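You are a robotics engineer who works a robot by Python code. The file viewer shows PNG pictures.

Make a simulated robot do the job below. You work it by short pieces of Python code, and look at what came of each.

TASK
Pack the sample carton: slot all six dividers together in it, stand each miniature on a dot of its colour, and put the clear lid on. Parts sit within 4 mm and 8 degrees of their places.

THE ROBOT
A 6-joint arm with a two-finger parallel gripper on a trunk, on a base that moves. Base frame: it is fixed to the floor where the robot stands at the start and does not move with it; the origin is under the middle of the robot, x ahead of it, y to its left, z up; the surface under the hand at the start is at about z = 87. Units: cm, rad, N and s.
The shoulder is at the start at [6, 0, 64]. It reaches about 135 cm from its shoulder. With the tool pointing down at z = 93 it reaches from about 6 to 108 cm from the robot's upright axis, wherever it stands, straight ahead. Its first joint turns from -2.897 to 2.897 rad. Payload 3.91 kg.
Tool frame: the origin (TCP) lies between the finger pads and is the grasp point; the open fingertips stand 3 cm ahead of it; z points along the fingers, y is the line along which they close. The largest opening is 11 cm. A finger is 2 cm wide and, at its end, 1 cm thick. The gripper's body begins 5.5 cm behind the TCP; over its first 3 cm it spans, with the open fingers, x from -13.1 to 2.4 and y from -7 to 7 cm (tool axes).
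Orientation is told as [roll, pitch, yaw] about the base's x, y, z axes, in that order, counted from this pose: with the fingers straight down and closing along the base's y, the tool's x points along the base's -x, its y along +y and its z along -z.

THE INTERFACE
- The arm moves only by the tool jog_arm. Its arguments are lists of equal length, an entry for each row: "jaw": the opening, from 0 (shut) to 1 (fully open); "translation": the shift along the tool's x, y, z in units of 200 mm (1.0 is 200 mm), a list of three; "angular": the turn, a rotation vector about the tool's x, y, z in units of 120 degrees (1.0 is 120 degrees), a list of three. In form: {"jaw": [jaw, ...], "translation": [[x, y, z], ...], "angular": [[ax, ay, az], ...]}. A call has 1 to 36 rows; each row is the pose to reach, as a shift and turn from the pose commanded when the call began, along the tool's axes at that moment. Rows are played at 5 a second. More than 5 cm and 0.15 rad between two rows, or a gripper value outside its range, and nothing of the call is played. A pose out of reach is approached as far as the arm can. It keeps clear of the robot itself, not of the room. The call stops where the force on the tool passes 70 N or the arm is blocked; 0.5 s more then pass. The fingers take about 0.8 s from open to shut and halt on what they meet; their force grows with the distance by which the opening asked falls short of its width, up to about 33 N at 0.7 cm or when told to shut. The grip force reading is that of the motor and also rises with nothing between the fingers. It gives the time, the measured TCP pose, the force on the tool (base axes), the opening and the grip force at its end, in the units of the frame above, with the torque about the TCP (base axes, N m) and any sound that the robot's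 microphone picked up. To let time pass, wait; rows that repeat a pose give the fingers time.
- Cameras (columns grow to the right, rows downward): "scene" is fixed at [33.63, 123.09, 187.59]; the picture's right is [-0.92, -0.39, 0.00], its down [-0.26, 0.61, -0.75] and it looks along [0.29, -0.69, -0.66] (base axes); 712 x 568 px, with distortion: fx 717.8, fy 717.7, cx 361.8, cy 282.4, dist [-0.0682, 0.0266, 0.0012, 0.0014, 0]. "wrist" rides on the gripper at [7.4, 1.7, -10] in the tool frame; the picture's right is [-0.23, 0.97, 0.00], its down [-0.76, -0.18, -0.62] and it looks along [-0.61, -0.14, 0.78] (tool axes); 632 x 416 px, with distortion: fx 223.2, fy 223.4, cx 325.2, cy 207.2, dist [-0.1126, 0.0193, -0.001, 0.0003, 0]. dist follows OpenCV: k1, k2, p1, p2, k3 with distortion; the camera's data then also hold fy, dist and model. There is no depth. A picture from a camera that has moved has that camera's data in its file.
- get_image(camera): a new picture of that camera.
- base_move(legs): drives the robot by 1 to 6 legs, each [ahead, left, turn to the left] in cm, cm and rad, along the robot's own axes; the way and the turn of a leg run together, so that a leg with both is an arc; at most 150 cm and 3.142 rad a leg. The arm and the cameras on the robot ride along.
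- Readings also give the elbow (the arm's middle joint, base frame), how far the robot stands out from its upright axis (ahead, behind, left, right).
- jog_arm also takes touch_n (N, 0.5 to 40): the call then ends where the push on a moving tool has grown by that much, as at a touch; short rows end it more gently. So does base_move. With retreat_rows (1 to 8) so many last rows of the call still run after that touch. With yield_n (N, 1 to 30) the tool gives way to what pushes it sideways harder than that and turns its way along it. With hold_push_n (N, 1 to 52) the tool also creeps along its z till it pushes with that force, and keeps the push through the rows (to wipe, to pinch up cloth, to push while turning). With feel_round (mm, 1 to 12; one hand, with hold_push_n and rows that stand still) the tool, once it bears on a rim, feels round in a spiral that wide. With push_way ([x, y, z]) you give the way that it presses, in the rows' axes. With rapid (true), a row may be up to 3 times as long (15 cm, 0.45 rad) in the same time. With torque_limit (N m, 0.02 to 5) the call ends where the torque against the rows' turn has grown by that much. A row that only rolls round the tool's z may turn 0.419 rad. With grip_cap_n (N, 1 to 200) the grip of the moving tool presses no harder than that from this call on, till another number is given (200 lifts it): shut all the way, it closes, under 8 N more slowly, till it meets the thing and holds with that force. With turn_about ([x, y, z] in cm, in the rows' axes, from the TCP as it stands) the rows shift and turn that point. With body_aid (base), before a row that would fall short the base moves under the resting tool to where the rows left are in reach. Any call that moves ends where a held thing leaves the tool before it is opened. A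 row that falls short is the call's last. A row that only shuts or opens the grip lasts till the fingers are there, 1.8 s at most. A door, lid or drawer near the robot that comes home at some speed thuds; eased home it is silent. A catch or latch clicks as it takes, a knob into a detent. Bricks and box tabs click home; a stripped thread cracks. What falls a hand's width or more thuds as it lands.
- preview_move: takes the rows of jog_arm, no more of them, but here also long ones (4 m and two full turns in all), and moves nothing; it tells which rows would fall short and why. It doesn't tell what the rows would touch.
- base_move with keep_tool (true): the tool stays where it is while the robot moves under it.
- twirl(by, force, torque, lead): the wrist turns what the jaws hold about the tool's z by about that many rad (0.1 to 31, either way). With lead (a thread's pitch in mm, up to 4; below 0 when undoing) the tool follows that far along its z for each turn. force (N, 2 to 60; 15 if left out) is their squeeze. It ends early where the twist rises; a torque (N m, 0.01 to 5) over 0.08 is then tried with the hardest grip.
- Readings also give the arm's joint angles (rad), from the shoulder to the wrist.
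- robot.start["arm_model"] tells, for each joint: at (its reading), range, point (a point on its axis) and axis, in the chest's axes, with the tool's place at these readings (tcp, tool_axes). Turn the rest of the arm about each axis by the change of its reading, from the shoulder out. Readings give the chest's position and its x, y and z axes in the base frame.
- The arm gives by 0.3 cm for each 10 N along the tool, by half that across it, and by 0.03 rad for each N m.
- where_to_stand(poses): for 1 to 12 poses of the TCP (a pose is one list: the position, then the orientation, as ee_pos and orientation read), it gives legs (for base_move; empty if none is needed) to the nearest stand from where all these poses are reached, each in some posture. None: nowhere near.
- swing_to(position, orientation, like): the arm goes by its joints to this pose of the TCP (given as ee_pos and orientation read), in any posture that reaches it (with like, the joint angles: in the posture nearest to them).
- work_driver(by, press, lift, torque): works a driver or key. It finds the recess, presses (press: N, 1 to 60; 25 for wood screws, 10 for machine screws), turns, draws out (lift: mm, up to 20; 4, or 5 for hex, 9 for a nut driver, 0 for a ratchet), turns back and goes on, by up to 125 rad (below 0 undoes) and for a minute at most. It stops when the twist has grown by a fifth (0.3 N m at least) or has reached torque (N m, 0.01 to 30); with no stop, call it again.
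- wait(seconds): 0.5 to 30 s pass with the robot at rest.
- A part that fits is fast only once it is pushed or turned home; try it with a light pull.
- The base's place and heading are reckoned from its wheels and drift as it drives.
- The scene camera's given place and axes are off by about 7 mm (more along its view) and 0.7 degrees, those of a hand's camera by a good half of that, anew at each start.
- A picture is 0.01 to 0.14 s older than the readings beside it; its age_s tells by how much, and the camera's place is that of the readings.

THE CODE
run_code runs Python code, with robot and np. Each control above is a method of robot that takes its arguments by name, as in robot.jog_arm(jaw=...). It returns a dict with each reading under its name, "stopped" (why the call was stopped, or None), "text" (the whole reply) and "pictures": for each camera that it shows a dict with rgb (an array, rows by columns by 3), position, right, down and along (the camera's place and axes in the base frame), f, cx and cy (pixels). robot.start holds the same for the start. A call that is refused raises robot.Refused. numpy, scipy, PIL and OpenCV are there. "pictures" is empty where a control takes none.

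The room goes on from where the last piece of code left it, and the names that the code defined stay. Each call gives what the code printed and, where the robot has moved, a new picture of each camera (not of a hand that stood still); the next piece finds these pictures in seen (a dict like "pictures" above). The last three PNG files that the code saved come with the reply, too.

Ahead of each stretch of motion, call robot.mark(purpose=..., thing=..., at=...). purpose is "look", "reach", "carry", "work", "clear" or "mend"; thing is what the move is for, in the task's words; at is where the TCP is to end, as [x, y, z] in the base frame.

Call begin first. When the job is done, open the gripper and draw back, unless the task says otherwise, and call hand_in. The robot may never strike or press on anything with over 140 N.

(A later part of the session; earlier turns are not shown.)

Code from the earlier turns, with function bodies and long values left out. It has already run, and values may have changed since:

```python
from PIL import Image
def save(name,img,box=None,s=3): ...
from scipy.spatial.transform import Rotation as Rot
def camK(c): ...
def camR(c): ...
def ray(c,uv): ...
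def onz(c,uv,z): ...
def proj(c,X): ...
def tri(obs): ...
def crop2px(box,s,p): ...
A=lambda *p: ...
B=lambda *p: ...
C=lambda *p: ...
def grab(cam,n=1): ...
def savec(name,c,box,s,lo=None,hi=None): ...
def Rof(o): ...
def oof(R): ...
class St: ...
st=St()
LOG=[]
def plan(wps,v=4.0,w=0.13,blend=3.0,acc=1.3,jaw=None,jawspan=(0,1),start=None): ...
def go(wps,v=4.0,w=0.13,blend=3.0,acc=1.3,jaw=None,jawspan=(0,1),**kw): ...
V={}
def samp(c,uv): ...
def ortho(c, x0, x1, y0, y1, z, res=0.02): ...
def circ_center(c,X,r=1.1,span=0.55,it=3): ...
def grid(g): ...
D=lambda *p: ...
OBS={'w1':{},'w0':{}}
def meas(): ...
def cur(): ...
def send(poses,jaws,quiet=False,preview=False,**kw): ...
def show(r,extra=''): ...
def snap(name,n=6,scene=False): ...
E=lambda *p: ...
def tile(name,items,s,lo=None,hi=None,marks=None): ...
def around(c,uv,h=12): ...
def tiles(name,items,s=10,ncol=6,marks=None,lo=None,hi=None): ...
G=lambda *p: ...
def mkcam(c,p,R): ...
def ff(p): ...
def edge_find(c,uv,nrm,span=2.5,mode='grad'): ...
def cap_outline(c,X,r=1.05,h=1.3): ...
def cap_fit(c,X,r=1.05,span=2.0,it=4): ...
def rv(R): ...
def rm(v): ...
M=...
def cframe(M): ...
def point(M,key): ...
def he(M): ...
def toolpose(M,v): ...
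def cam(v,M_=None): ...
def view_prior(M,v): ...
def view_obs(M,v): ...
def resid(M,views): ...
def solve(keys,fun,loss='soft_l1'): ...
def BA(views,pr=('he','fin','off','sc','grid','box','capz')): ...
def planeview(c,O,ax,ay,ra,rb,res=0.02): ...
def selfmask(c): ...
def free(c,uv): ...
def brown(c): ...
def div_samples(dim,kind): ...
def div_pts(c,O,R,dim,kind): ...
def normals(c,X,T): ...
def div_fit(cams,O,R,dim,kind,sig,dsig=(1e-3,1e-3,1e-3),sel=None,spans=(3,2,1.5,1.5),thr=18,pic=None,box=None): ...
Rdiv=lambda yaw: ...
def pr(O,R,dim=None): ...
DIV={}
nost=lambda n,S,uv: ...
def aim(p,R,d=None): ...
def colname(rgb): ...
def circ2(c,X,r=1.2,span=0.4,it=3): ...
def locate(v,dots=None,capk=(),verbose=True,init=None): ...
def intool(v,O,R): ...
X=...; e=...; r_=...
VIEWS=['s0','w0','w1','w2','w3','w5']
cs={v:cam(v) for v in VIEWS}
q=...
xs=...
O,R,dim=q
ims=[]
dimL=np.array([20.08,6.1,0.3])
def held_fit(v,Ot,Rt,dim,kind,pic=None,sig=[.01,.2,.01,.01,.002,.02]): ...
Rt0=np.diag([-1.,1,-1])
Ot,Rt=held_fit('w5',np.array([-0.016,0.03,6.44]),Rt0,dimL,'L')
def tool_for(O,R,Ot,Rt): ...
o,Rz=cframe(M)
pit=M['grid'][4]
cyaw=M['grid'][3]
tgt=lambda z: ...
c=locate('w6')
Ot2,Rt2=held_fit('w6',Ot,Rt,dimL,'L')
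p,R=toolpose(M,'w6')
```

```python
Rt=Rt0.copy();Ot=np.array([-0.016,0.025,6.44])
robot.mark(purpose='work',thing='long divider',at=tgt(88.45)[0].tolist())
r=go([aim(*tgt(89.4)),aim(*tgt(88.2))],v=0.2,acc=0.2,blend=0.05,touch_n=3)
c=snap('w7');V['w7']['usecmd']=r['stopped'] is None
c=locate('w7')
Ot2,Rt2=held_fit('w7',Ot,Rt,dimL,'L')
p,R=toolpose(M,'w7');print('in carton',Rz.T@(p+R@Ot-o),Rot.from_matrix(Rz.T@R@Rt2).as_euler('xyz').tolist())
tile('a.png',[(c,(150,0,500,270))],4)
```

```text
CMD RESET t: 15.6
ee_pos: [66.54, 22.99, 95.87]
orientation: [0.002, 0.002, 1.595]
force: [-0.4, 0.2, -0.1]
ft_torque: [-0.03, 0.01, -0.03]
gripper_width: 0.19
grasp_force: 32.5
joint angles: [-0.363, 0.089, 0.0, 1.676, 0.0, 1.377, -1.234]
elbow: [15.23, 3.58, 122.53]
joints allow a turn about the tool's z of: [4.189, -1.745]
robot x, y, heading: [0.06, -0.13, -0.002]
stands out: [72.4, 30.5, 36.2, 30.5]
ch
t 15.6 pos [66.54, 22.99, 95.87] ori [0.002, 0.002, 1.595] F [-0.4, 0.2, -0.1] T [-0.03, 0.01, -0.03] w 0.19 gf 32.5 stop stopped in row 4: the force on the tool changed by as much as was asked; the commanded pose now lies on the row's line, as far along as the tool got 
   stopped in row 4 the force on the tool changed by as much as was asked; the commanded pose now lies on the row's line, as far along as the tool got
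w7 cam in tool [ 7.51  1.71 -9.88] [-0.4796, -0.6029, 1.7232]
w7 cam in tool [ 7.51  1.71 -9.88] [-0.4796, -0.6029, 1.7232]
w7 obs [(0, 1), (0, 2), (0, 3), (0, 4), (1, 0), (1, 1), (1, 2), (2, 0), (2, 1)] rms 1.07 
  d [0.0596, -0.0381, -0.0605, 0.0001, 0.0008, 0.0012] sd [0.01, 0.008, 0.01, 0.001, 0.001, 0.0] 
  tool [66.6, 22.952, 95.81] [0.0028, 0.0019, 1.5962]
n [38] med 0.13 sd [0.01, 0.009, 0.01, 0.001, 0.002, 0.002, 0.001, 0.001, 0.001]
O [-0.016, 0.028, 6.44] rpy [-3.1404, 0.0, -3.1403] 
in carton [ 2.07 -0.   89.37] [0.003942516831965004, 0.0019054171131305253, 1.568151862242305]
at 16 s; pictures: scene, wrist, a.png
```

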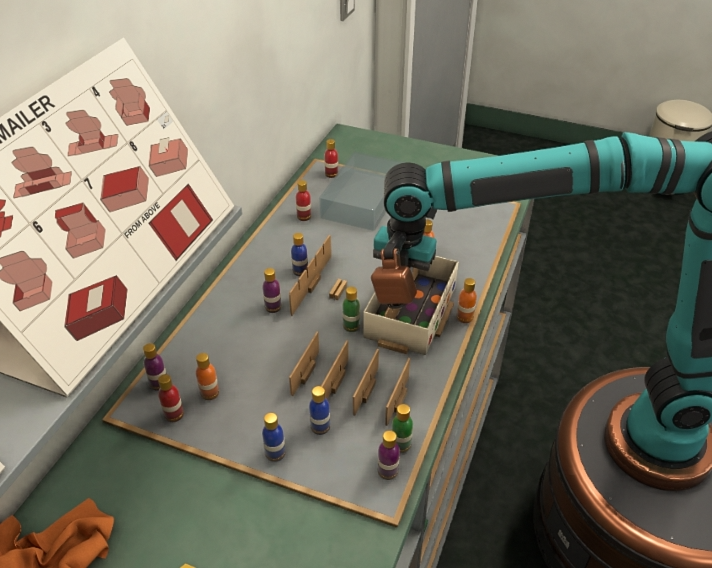

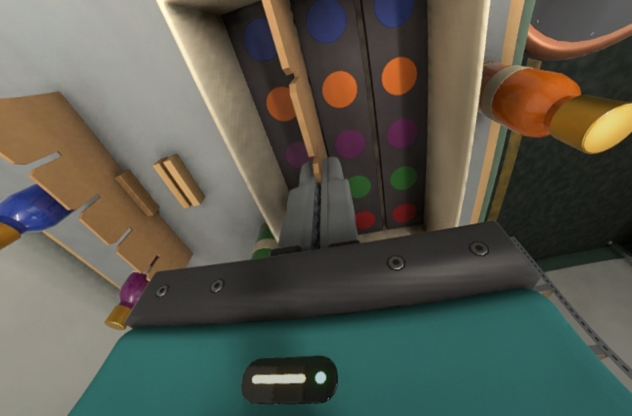

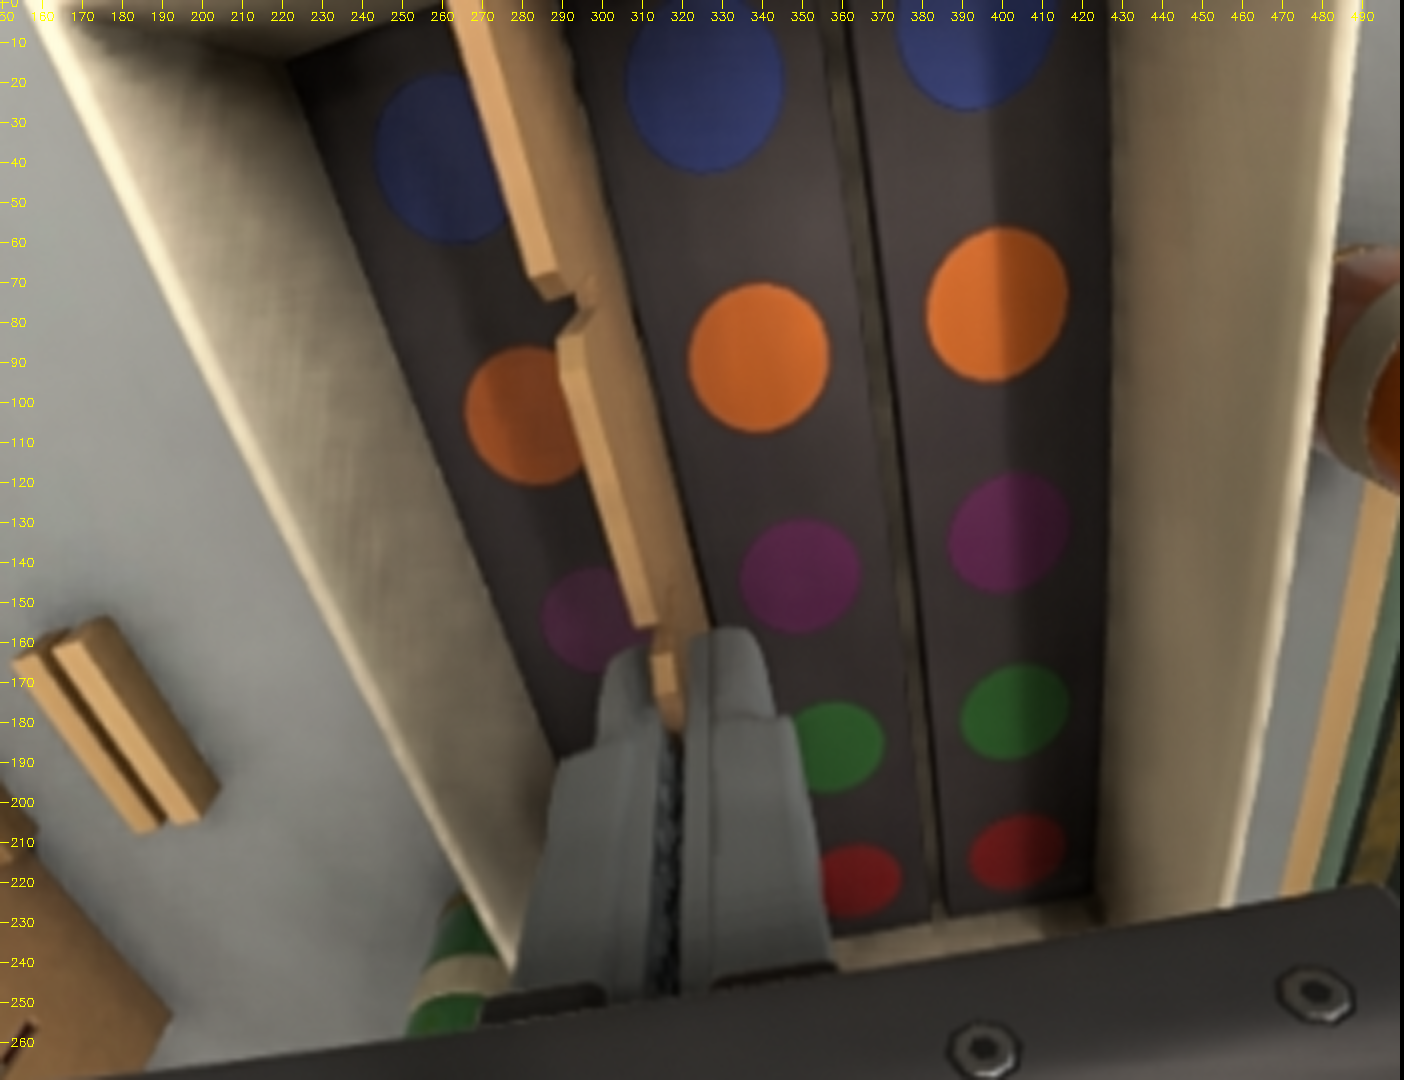

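```python
print(r['text'])
ims=[]
for v in('w5','w6','w7'):
    c=cam(v);c=dict(c);c['avg']=np.clip(c['avg']*2.2,0,255)
    im=planeview(c,o+[0,0,M['grid'][2]],Rz[:,1],Rz[:,0],(-10.5,3),(1,3),0.009)
    for x in(1.83,2.27): 
        u=int((3-x)/0.009);im[u,::12]=(0,255,255)
    ims.append(im)
for v in('w5','w6','w7'):
    c=cam(v);c=dict(c);c['avg']=np.clip(c['avg']*2.2,0,255)
    im=planeview(c,o+[0,0,M['grid'][2]],Rz[:,1],Rz[:,0],(-10.5,3),(-3,-1),0.009)
    for x in(-1.83,-2.27): 
        u=int((-1-x)/0.009);im[u,::12]=(0,255,255)
    ims.append(im)
Image.fromarray(np.vstack(ims)).save('a.png')
for v in('w6','w7'):
    print({k[1]:np.round(e*0.1,2).tolist() for k,e in zip(OBS[v],view_obs(M,v).reshape(-1,2))})
```

```text
t: 15.6
ee_pos: [66.54, 22.99, 95.87]
orientation: [0.002, 0.002, 1.595]
force: [-0.4, 0.2, -0.1]
ft_torque: [-0.03, 0.01, -0.03]
gripper_width: 0.19
grasp_force: 32.5
joint angles: [-0.363, 0.089, 0.0, 1.676, 0.0, 1.377, -1.234]
elbow: [15.23, 3.58, 122.53]
joints allow a turn about the tool's z of: [4.189, -1.745]
robot x, y, heading: [0.06, -0.13, -0.002]
stands out: [72.4, 30.5, 36.2, 30.5]
chest position: [6.23, 0.15, 63.91]
chest axes: [[1.0, 0.0, -0.0033], [0.0, 1.0, -0.0009], [0.0033, 0.0009, 1.0]]
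stopped in row 4: the force on the tool changed by as much as was asked; the commanded pose now lies on the row's line, as far along as the tool got
{(0, 1): [-0.02, 0.08], (0, 2): [0.15, 0.04], (0, 3): [-0.0, -0.03], (0, 4): [0.01, -0.07], (1, 0): [-0.16, -0.07], (1, 1): [-0.03, 0.03], (1, 2): [-0.1, 0.11], (2, 0): [0.0, 0.02], (2, 1): [0.24, -0.11]}
{(0, 1): [-0.01, 0.08], (0, 2): [0.01, 0.09], (0, 3): [0.06, -0.03], (0, 4): [0.09, -0.08], (1, 0): [-0.2, -0.03], (1, 1): [-0.04, 0.04], (1, 2): [-0.13, 0.1], (2, 0): [0.01, -0.06], (2, 1): [0.3, -0.12]}
at 16 s; pictures: a.png
```

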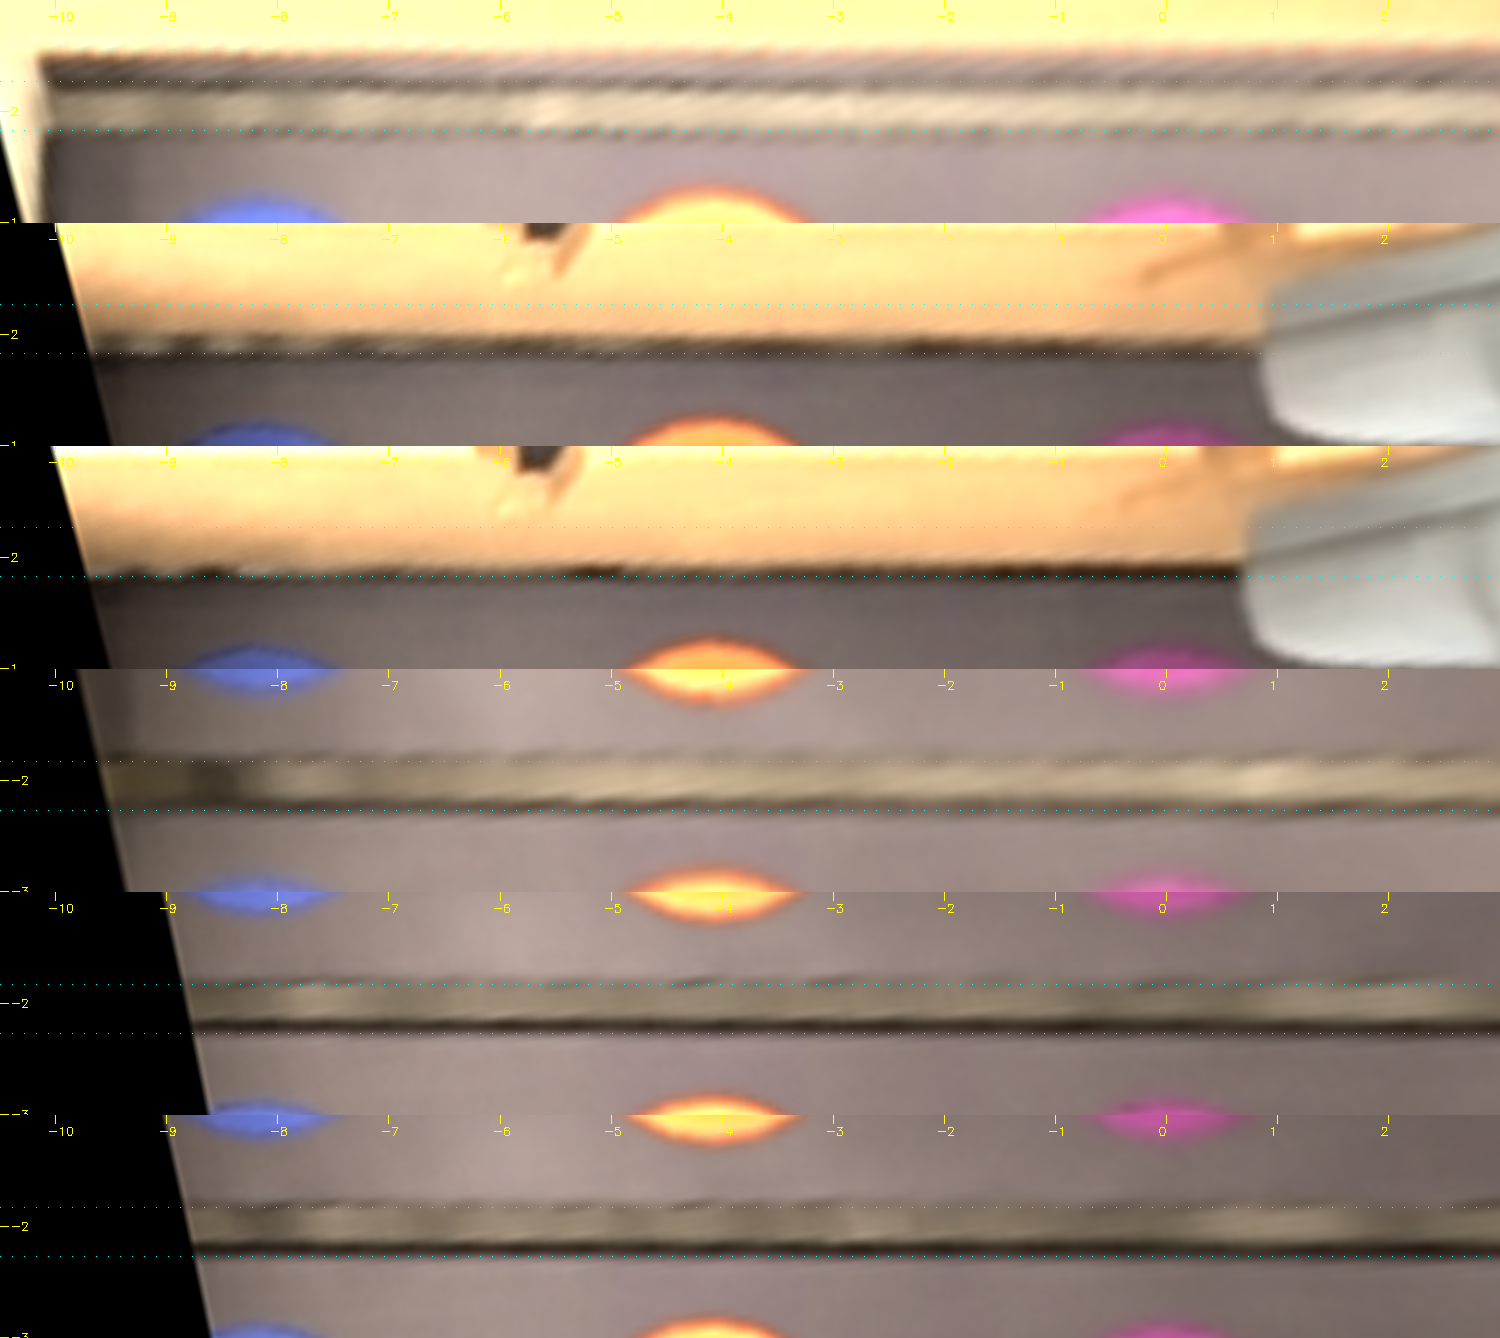

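```python
def tg(z,x=pit/2,tilt=0.0,dyaw=0.0,a=0.01):
    Rd=Rz@rm([tilt,0,0])@Rdiv(np.pi/2+dyaw)
    O=o+Rz@[x,a,z+3]-Rd[:,2]*3
    return tool_for(O,Rd,Ot,Rt)
ps=[aim(*tg(89.42,tilt=0.007)),aim(*tg(89.38,tilt=0.007))]+[aim(*tg(z,tilt=t)) for z,t in((89.25,.007),(89.1,.007),(88.95,.006),(88.8,.003),(88.65,0),(88.5,0),(88.38,0),(88.26,0),(88.14,0))]
r=send(ps,[0]*len(ps),touch_n=5)
c=snap('w8');V['w8']['usecmd']=False
c=locate('w8')
Ot2,Rt2=held_fit('w8',Ot,Rt,dimL,'L')
p,R=toolpose(M,'w8');print('in carton',Rz.T@(p+R@Ot-o),Rot.from_matrix(Rz.T@R@Rt2).as_euler('xyz').tolist())
tile('a.png',[(c,(150,0,500,270))],4)
```

```text
CMD RESET t: 18.2
ee_pos: [66.51, 22.97, 94.95]
orientation: [-0.001, -0.002, 1.597]
force: [-0.4, -1.1, 1.5]
ft_torque: [0.09, 0.02, 0.03]
gripper_width: 0.19
grasp_force: 33.6
joint angles: [-0.363, 0.087, 0.0, 1.693, 0.0, 1.354, -1.234]
elbow: [15.24, 3.7, 122.77]
joints allow a turn about the tool's z of: [4.189, -1.745]
robot x, y, heading: [0.06, -0.13, -0.002]
stands out: [72.3, 30.5, 36.2, 30.5]
che
t 18.2 pos [66.51, 22.97, 94.95] ori [-0.001, -0.002, 1.597] F [-0.4, -1.1, 1.5] T [0.09, 0.02, 0.03] w 0.19 gf 33.6 stop stopped in row 10: the force on the tool changed by as much as was asked; the commanded pose now lies on the row's line, as far along as the tool got 
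   stopped in row 10 the force on the tool changed by as much as was asked; the commanded pose now lies on the row's line, as far along as the tool got
w8 cam in tool [ 7.37  1.81 -9.99] [-0.4783, -0.6054, 1.724]
w8 cam in tool [ 7.37  1.81 -9.99] [-0.4783, -0.6054, 1.724]
w8 obs [(0, 1), (0, 2), (0, 3), (0, 4), (1, 0), (1, 1), (1, 2), (2, 0), (2, 1)] rms 0.94 
  d [0.0238, -0.0283, 0.0348, -0.0014, -0.0007, 0.0] sd [0.008, 0.007, 0.01, 0.001, 0.001, 0.0] 
  tool [66.534, 22.942, 94.985] [-0.0016, -0.0005, 1.597]
n [34] med 0.19 sd [0.01, 0.01, 0.01, 0.002, 0.002, 0.002, 0.001, 0.001, 0.001]
O [-0.016, -0.016, 6.44] rpy [3.1352, 0.0001, -3.1409] 
in carton [ 2.04  0.   88.54] [-0.00798482276760093, -0.0006078693678144287, 1.5696635894799857]
at 18 s; pictures: scene, wrist, a.png
```

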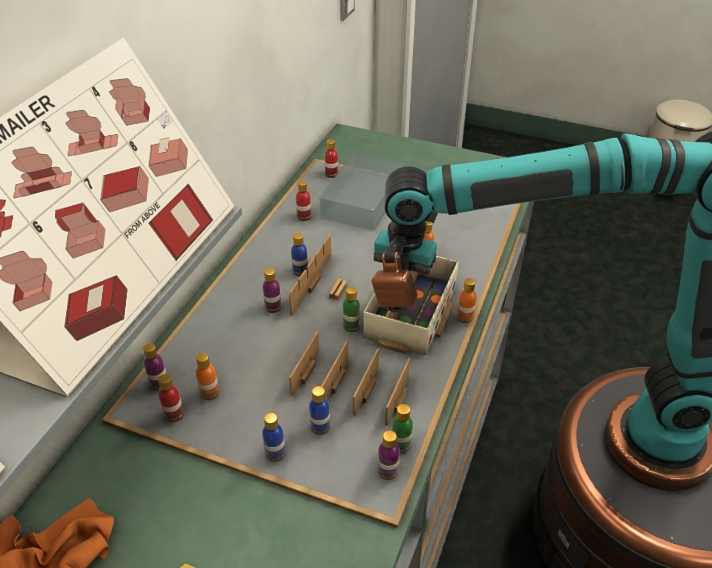

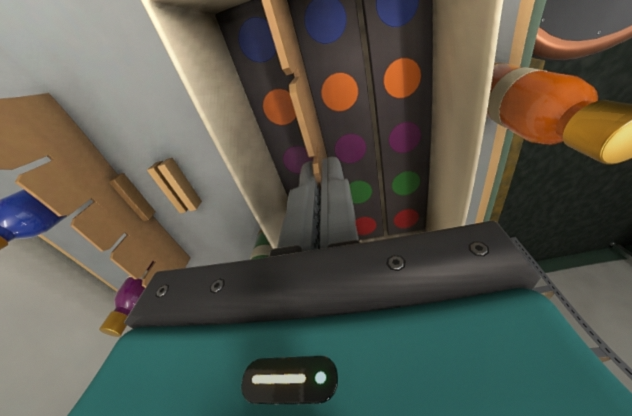

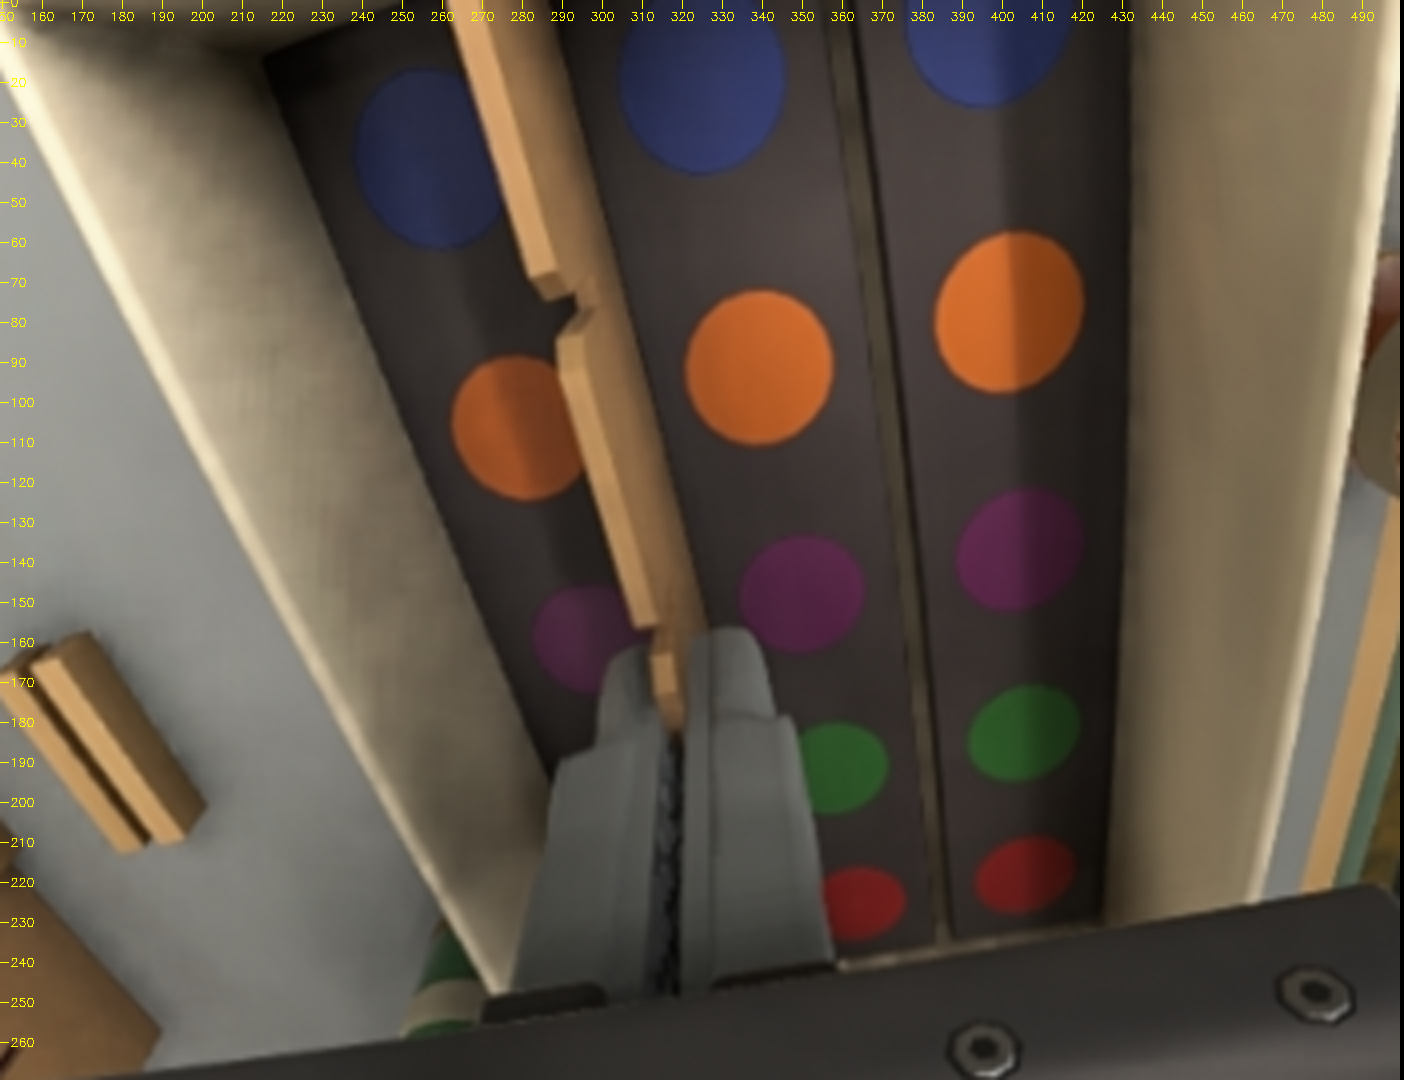

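```python
import re
def anchor(v):
    p,R=toolpose(M,v);st.cmd=(p-M['off'][:3],rm(-M['off'][3:])@R);st.d=M['off'].copy()
def send(poses,jaws,quiet=False,preview=False,**kw):
    p0,Rc=cur()
    tr=[(Rc.T@(np.array(p)-p0)/20).tolist() for p,R in poses]
    an=[(Rot.from_matrix(Rc.T@R).as_rotvec()/np.radians(120)).tolist() for p,R in poses]
    jaws=[float(np.clip(j,0,1)) for j in jaws]
    if preview:
        r=robot.preview_move(jaw=jaws,translation=tr,angular=an); print(r['text']); return r
    r=robot.jog_arm(jaw=jaws,translation=tr,angular=an,**kw)
    st.r=r; st.jaw=jaws[-1]; LOG.append({k:v for k,v in r.items() if k!='pictures'});st.exact=True
    if r['stopped'] is None and not any(k in kw for k in('yield_n','hold_push_n')): st.cmd=(np.array(poses[-1][0],float),poses[-1][1])
    else:
        m=re.search(r'row (\d+)',r['stopped'] or '');pm,Rm=meas();pm=pm-st.d[:3];st.exact=False
        if m and "row's line" in r['stopped']:
            k=int(m.group(1))-1;a=poses[k-1][0] if k else p0;b=poses[k][0];u=(b-a)/(np.linalg.norm(b-a)+1e-9)
            st.cmd=(a+u*((pm-a)@u),poses[k][1]);st.jaw=jaws[k];st.line=u
        else: st.cmd=(pm,rm(-st.d[3:])@Rm);st.line=None
    LOG[-1]['cmd']=st.cmd
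    if not quiet: show(r)
    return r
def show(r,extra=''):
    print('t',r['t'],'pos',r['ee_pos'],'ori',r['orientation'],'F',r['force'],'T',r['ft_torque'],'w',r['gripper_width'],'gf',r['grasp_force'],'stop',(r['stopped'] or '')[:90],extra)
    for k in r:
        if k not in robot.start and k not in('pictures','text') and not k.startswith('joints allow') and not k.startswith('stopped'): print('  ',k,r[k])
def snap(name,n=6,scene=False):
    c=grab('wrist',n); c['tp'],c['tR']=meas(); c['cmd']=st.cmd; c['w']=st.r['gripper_width']; c['q']=st.r['joint angles']; V[name]=c
    c['usecmd']=getattr(st,'exact',True)
    if scene: V[name+'_s']=grab('scene',n)
    return c
def refix(v):
    # after a touch stop: put the commanded pose where the picture says the tool is, along the row's line
    p,R=toolpose(M,v);dd=p-st.cmd[0]
    if st.line is not None:
        e=((dd-M['off'][:3])@st.line)*st.line;st.cmd=(st.cmd[0]+e,st.cmd[1]);st.d=np.r_[dd-e,rv(R@st.cmd[1].T)]
    else: anchor(v)
anchor('w8')
p,R=cur()
robot.mark(purpose='clear',thing='long divider',at=[p[0],p[1],99.5])
r=send([(p,R)]*2,[0.15,0.15])
O2,R2,_=DIV['L2'];yaw=Rot.from_matrix(R2).as_euler('xyz')[2];ya=[0,0,yaw]
robot.mark(purpose='reach',thing='second long divider',at=[O2[0],O2[1],94.6])
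r=go([(np.r_[p[:2],101],R),aim([O2[0],O2[1],101],ya),aim([O2[0],O2[1],94.6],ya)],v=3.5,blend=[1.8,1.5],jaw=0.16)
c=snap('w9',scene=True);c=locate('w9',capk=['B1'])
q=div_fit([c],O2,R2,dimL,'L',[.01,.3,.01,.01,.002,.02],sel=lambda n,S,uv:nost(n,S,uv)&(uv[:,1]<160),pic='a.png',box=(240,0,380,260));pr(*q);pr(*intool('w9',*q[:2]))
tile('b.png',[(V['w9_s'],(340,235,490,365))],8)
```

```text
t 19.0 pos [66.49, 22.98, 94.94] ori [-0.001, -0.002, 1.597] F [-0.2, 0.1, 0.0] T [0.0, -0.01, 0.04] w 1.69 gf 0.2 stop  
   mean force [-0.27, -0.29, 0.34]
t 21.7 pos [86.47, 23.54, 94.61] ori [-0.001, -0.001, 1.596] F [-0.5, 0.0, -0.3] T [-0.03, 0.02, 0.02] w 1.69 gf 0.1 stop  
w9 obs ['B1'] rms 0.18 
  d [0.0076, 0.1286, 0.0291, -0.0028, 0.0006, -0.0012] sd [0.036, 0.029, 0.042, 0.001, 0.001, 0.001] 
  tool [86.507, 23.445, 94.556] [-0.0008, 0.0004, 1.5958]
n [35] med 0.1 sd [0.01, 0.014, 0.01, 0.001, 0.002, 0.002, 0.001, 0.001, 0.001]
O [86.443, 23.489, 88.054] rpy [-0.0014, -0.0042, 1.5965] [20.08, 6.1, 0.3]
O [-0.048, 0.067, 6.503] rpy [3.1411, 0.0046, 3.1409]
at 22 s; pictures: scene, wrist, a.png, b.png
```

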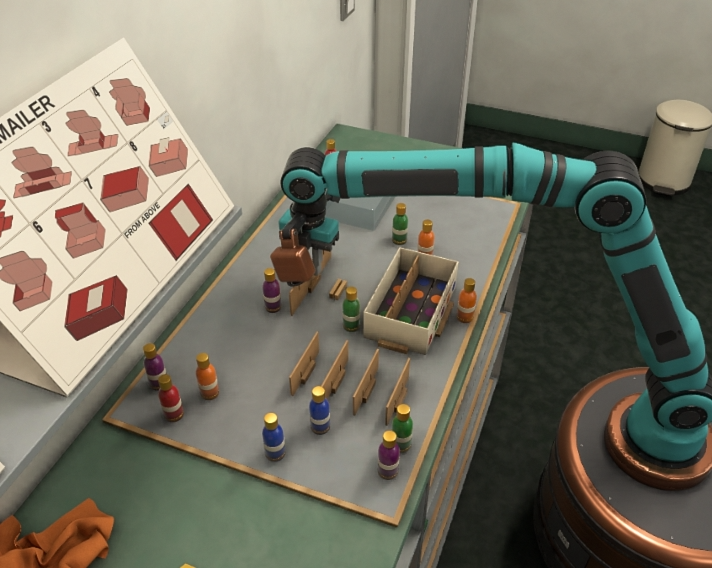

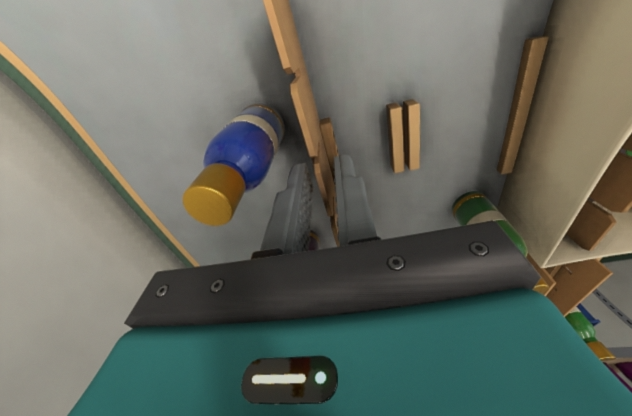

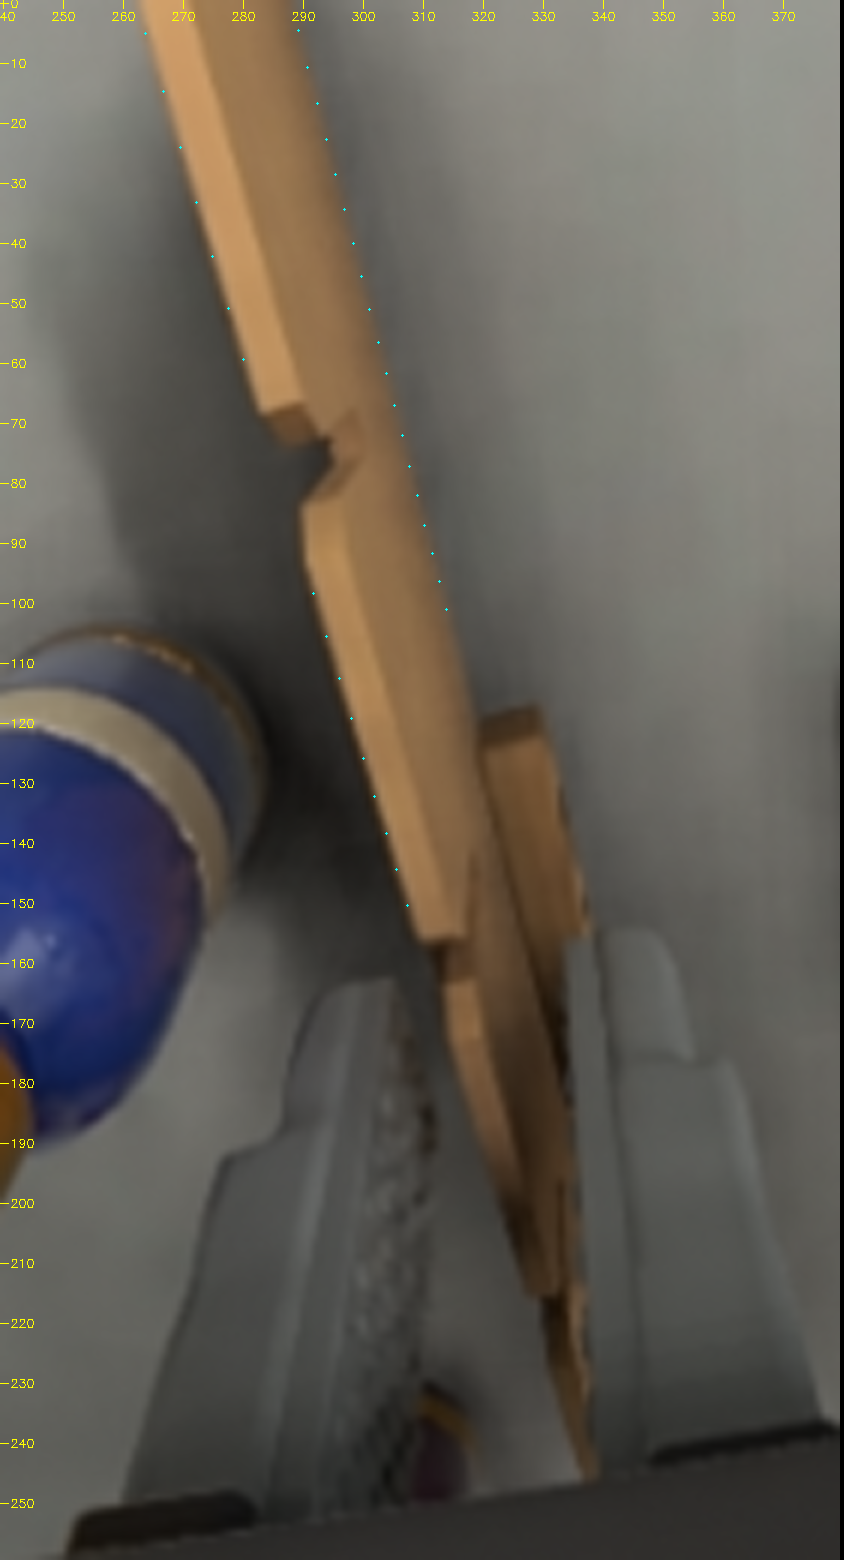

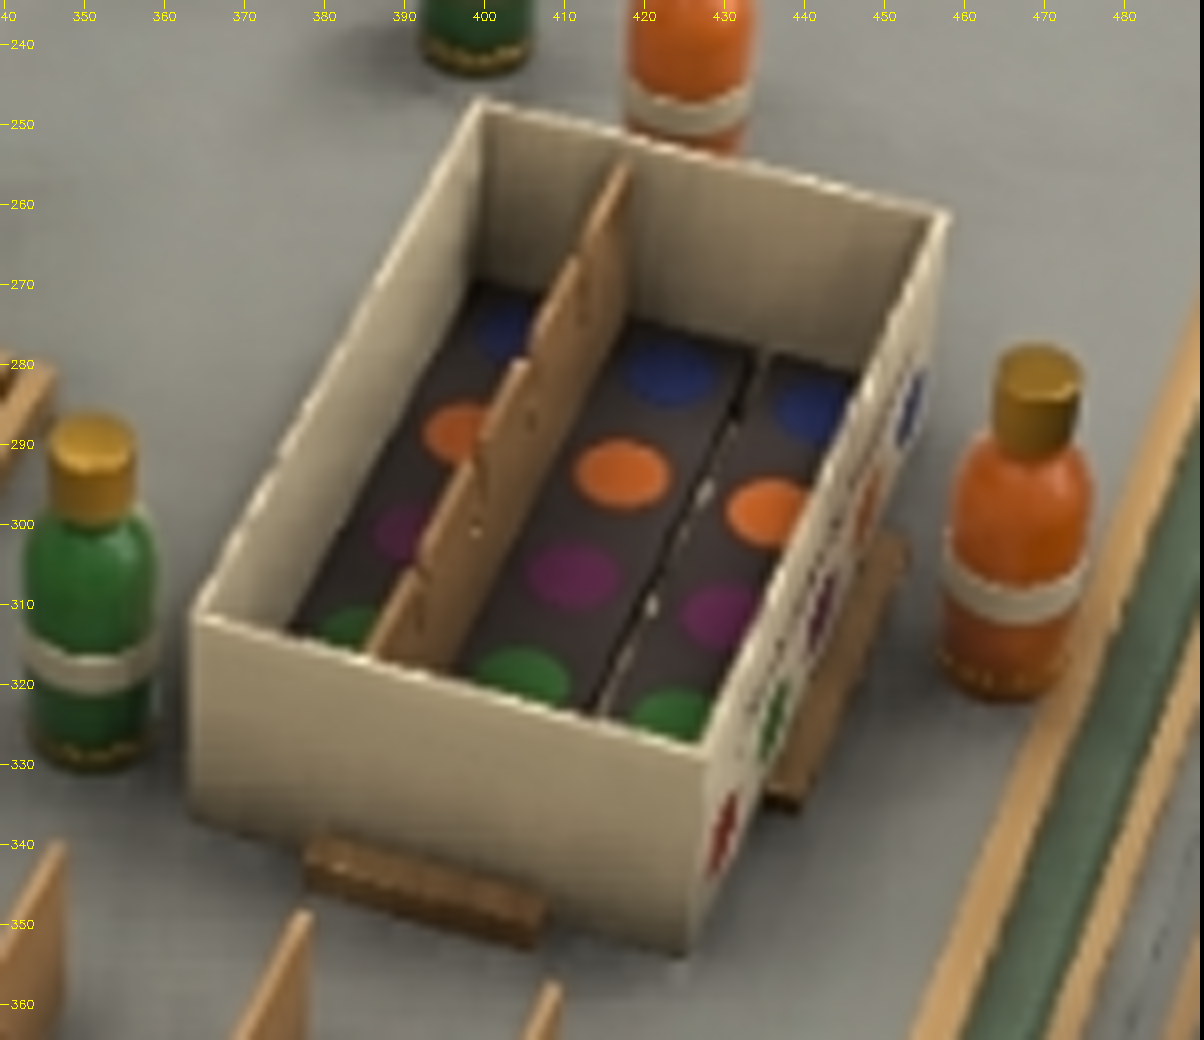

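```python
p,R=cur()
r=send([(p+[-0.05,0,0],R)]*3,[0,0,0])
if 0.0<=r['gripper_width']<0.6 and r['grasp_force']>10:
    Ot=np.array([-0.02,0.025,6.44]);Rt=Rt0.copy();st.d=M['off']+[0,0.03,0.03,0,0,0]
    robot.mark(purpose='carry',thing='second long divider',at=tg(88.54,x=-pit/2)[0].tolist())
    p,R=cur()
    r=go([(np.r_[p[:2],106],R),aim(*tg(99.5,x=-pit/2)),aim(*tg(95.8,x=-pit/2))],v=3.5,blend=[1.5,2.0])
    c=snap('w10');c=locate('w10',capk=['O2'])
    Ot2,Rt2=held_fit('w10',Ot,Rt,dimL,'L')
    p,R=toolpose(M,'w10');print('in carton',Rz.T@(p+R@Ot-o),Rot.from_matrix(Rz.T@R@Rt2).as_euler('xyz').tolist())
    def topview(v,Ot,Rt,H=6.1,ra=(-9.5,-1)):
        p,R=toolpose(M,v);O_,R_=p+R@Ot,R@Rt
        return planeview(cam(v),O_+R_[:,2]*H,R_[:,0],R_[:,1],ra,(-0.6,0.8),0.006)
    Image.fromarray(np.vstack([topview('w10',Ot,Rt),topview('w5',Ot,Rt)])).save('b.png')
    tile('a.png',[(c,(150,0,500,270))],4)
```

```text
t 22.7 pos [86.38, 23.5, 94.6] ori [0.001, -0.001, 1.596] F [-0.1, 0.3, 0.2] T [0.03, -0.01, -0.03] w 0.18 gf 33.0 stop  
   mean force [-0.43, 0.37, -0.32]
t 25.8 pos [62.42, 22.81, 102.25] ori [0.001, -0.001, 1.596] F [0.4, 1.2, 0.0] T [0.03, -0.01, 0.02] w 0.18 gf 32.8 stop  
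w10 obs [(0, 0), (0, 1), (0, 2), (0, 3), 'O2'] rms 0.82 
  d [-0.0815, 0.2001, 0.1197, -0.0027, 0.0026, -0.0035] sd [0.017, 0.015, 0.022, 0.001, 0.001, 0.001] 
  tool [62.425, 22.837, 102.257] [0.0012, 0.0003, 1.5959]
n [47] med 0.08 sd [0.01, 0.009, 0.01, 0.001, 0.002, 0.001, 0.001, 0.001, 0.001]
O [-0.02, 0.011, 6.44] rpy [-3.1395, 0.0, -3.1387] 
in carton [-2.09  0.01 95.82] [0.0032788681116486806, 0.00033556919385557826, 1.5663049525152668]
at 26 s; pictures: scene, wrist, b.png, a.png
```

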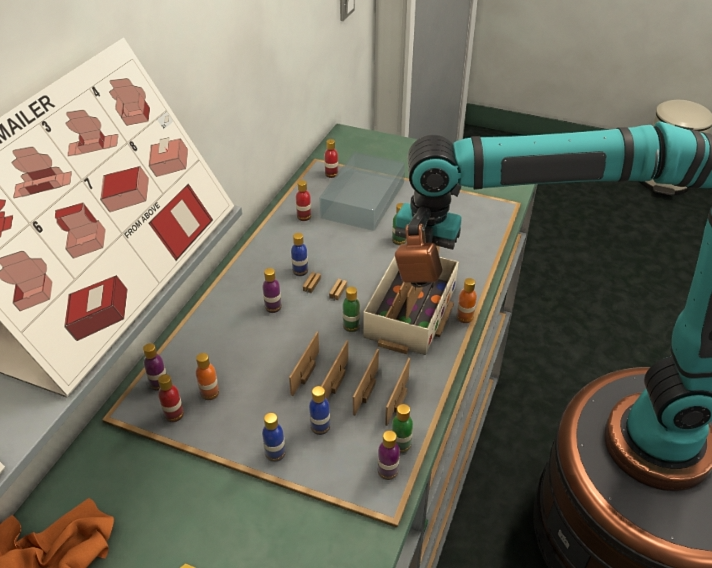

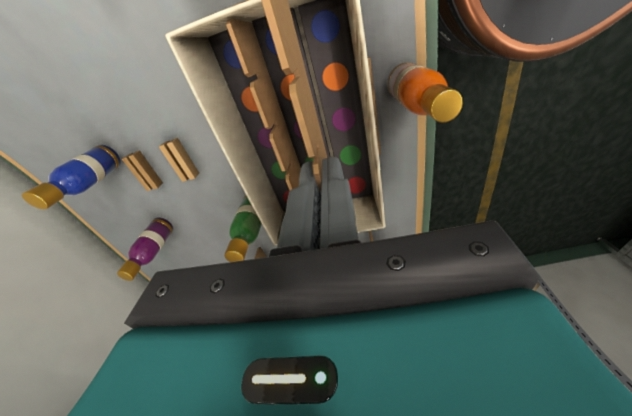

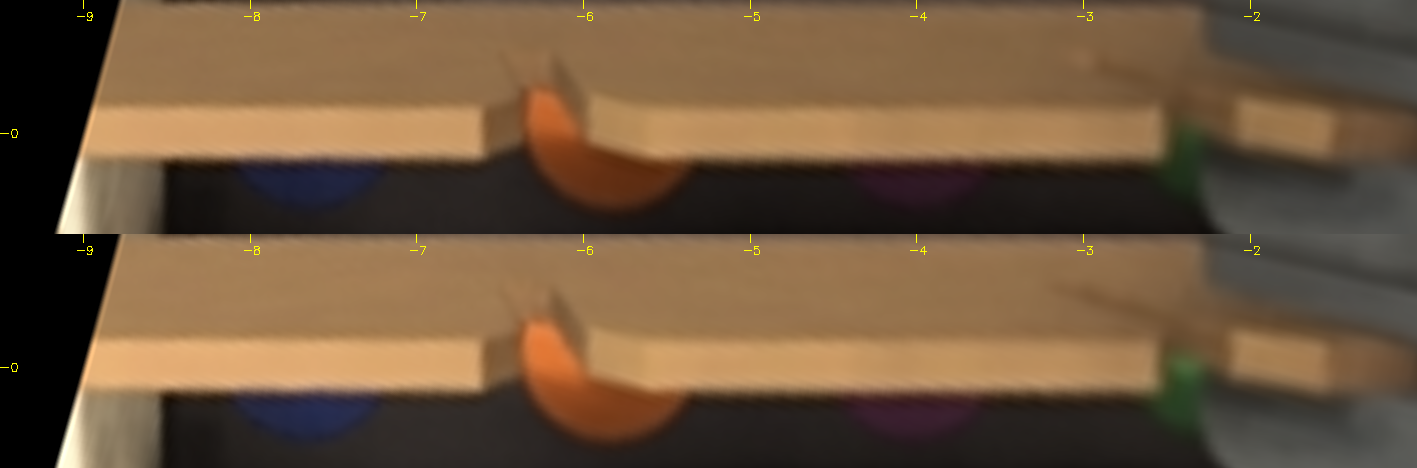

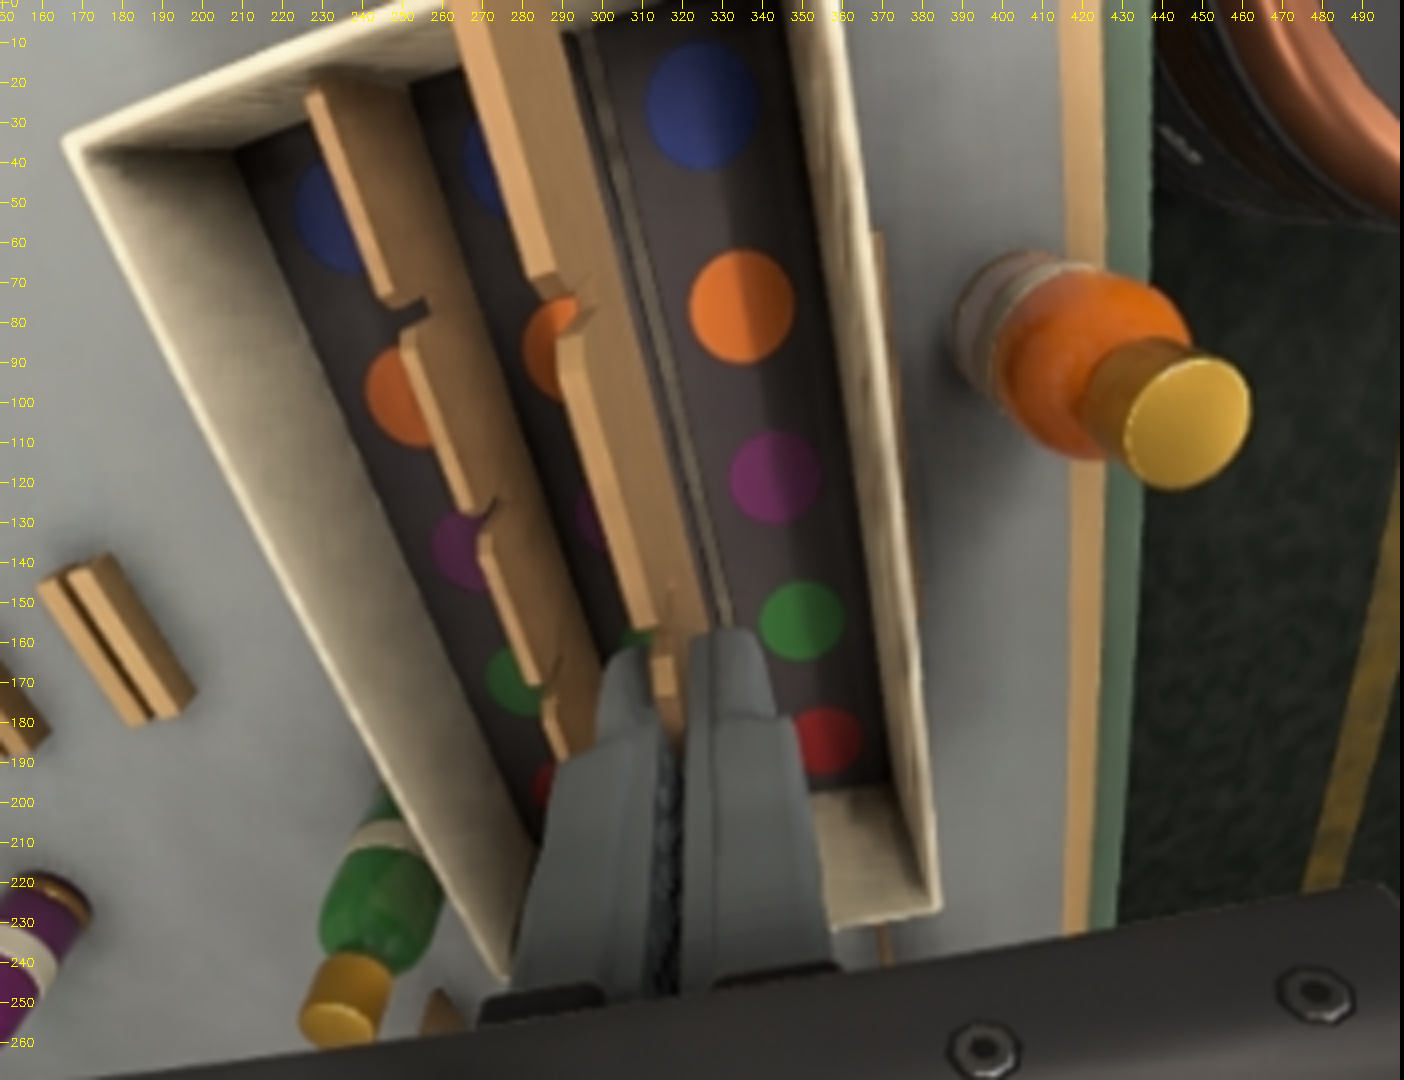

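```python
st.d=np.array([-0.065,0.205,0.08,-0.0025,0.0007,-0.001]);Ot=np.array([-0.025,0.022,6.44])
robot.mark(purpose='work',thing='second long divider',at=tg(88.54,x=-pit/2)[0].tolist())
zs=[(95.6,0),(95.3,0),(94.9,0)]+[(z,0) for z in np.arange(94.45,91.0,-0.5)]+[(90.95,.002),(90.45,.004),(90.0,.006),(89.7,.007),(89.5,.007),(89.36,.007),(89.22,.007),(89.08,.007),(88.94,.006),(88.8,.003),(88.65,0),(88.5,0),(88.38,0),(88.26,0),(88.14,0)]
ps=[aim(*tg(z,x=-pit/2,tilt=t)) for z,t in zs]
r=send(ps,[0]*len(ps),touch_n=4.5)
c=snap('w11');c=locate('w11',capk=['O2']);
if not st.exact: refix('w11')
p,R=toolpose(M,'w11');print('in carton',Rz.T@(p+R@Ot-o),Rot.from_matrix(Rz.T@R@Rt).as_euler('xyz').tolist(),st.d.round(4).tolist())
tile('a.png',[(c,(150,0,500,270))],4)
```

```text
t 31.4 pos [62.6, 22.77, 95.02] ori [0.005, 0.001, 1.594] F [-0.4, 0.1, 1.8] T [0.02, 0.02, -0.01] w 0.18 gf 33.6 stop stopped in row 25: the force on the tool changed by as much as was asked; the commanded po 
w11 obs [(0, 0), (0, 1), (0, 2), (1, 0), (1, 1), 'O2'] rms 0.92 
  d [-0.0565, 0.1693, -0.0203, -0.0033, 0.0059, -0.0019] sd [0.008, 0.007, 0.01, 0.001, 0.001, 0.001] 
  tool [62.473, 22.799, 94.92] [0.0052, 0.0006, 1.5965]
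in carton [-2.07 -0.03 88.48] [0.005248574842919962, 0.0006444947108095178, 1.5698540255637572] [-0.0565, 0.1693, 0.0726, -0.0033, 0.0059, -0.0019]
at 31 s; pictures: scene, wrist, a.png
```

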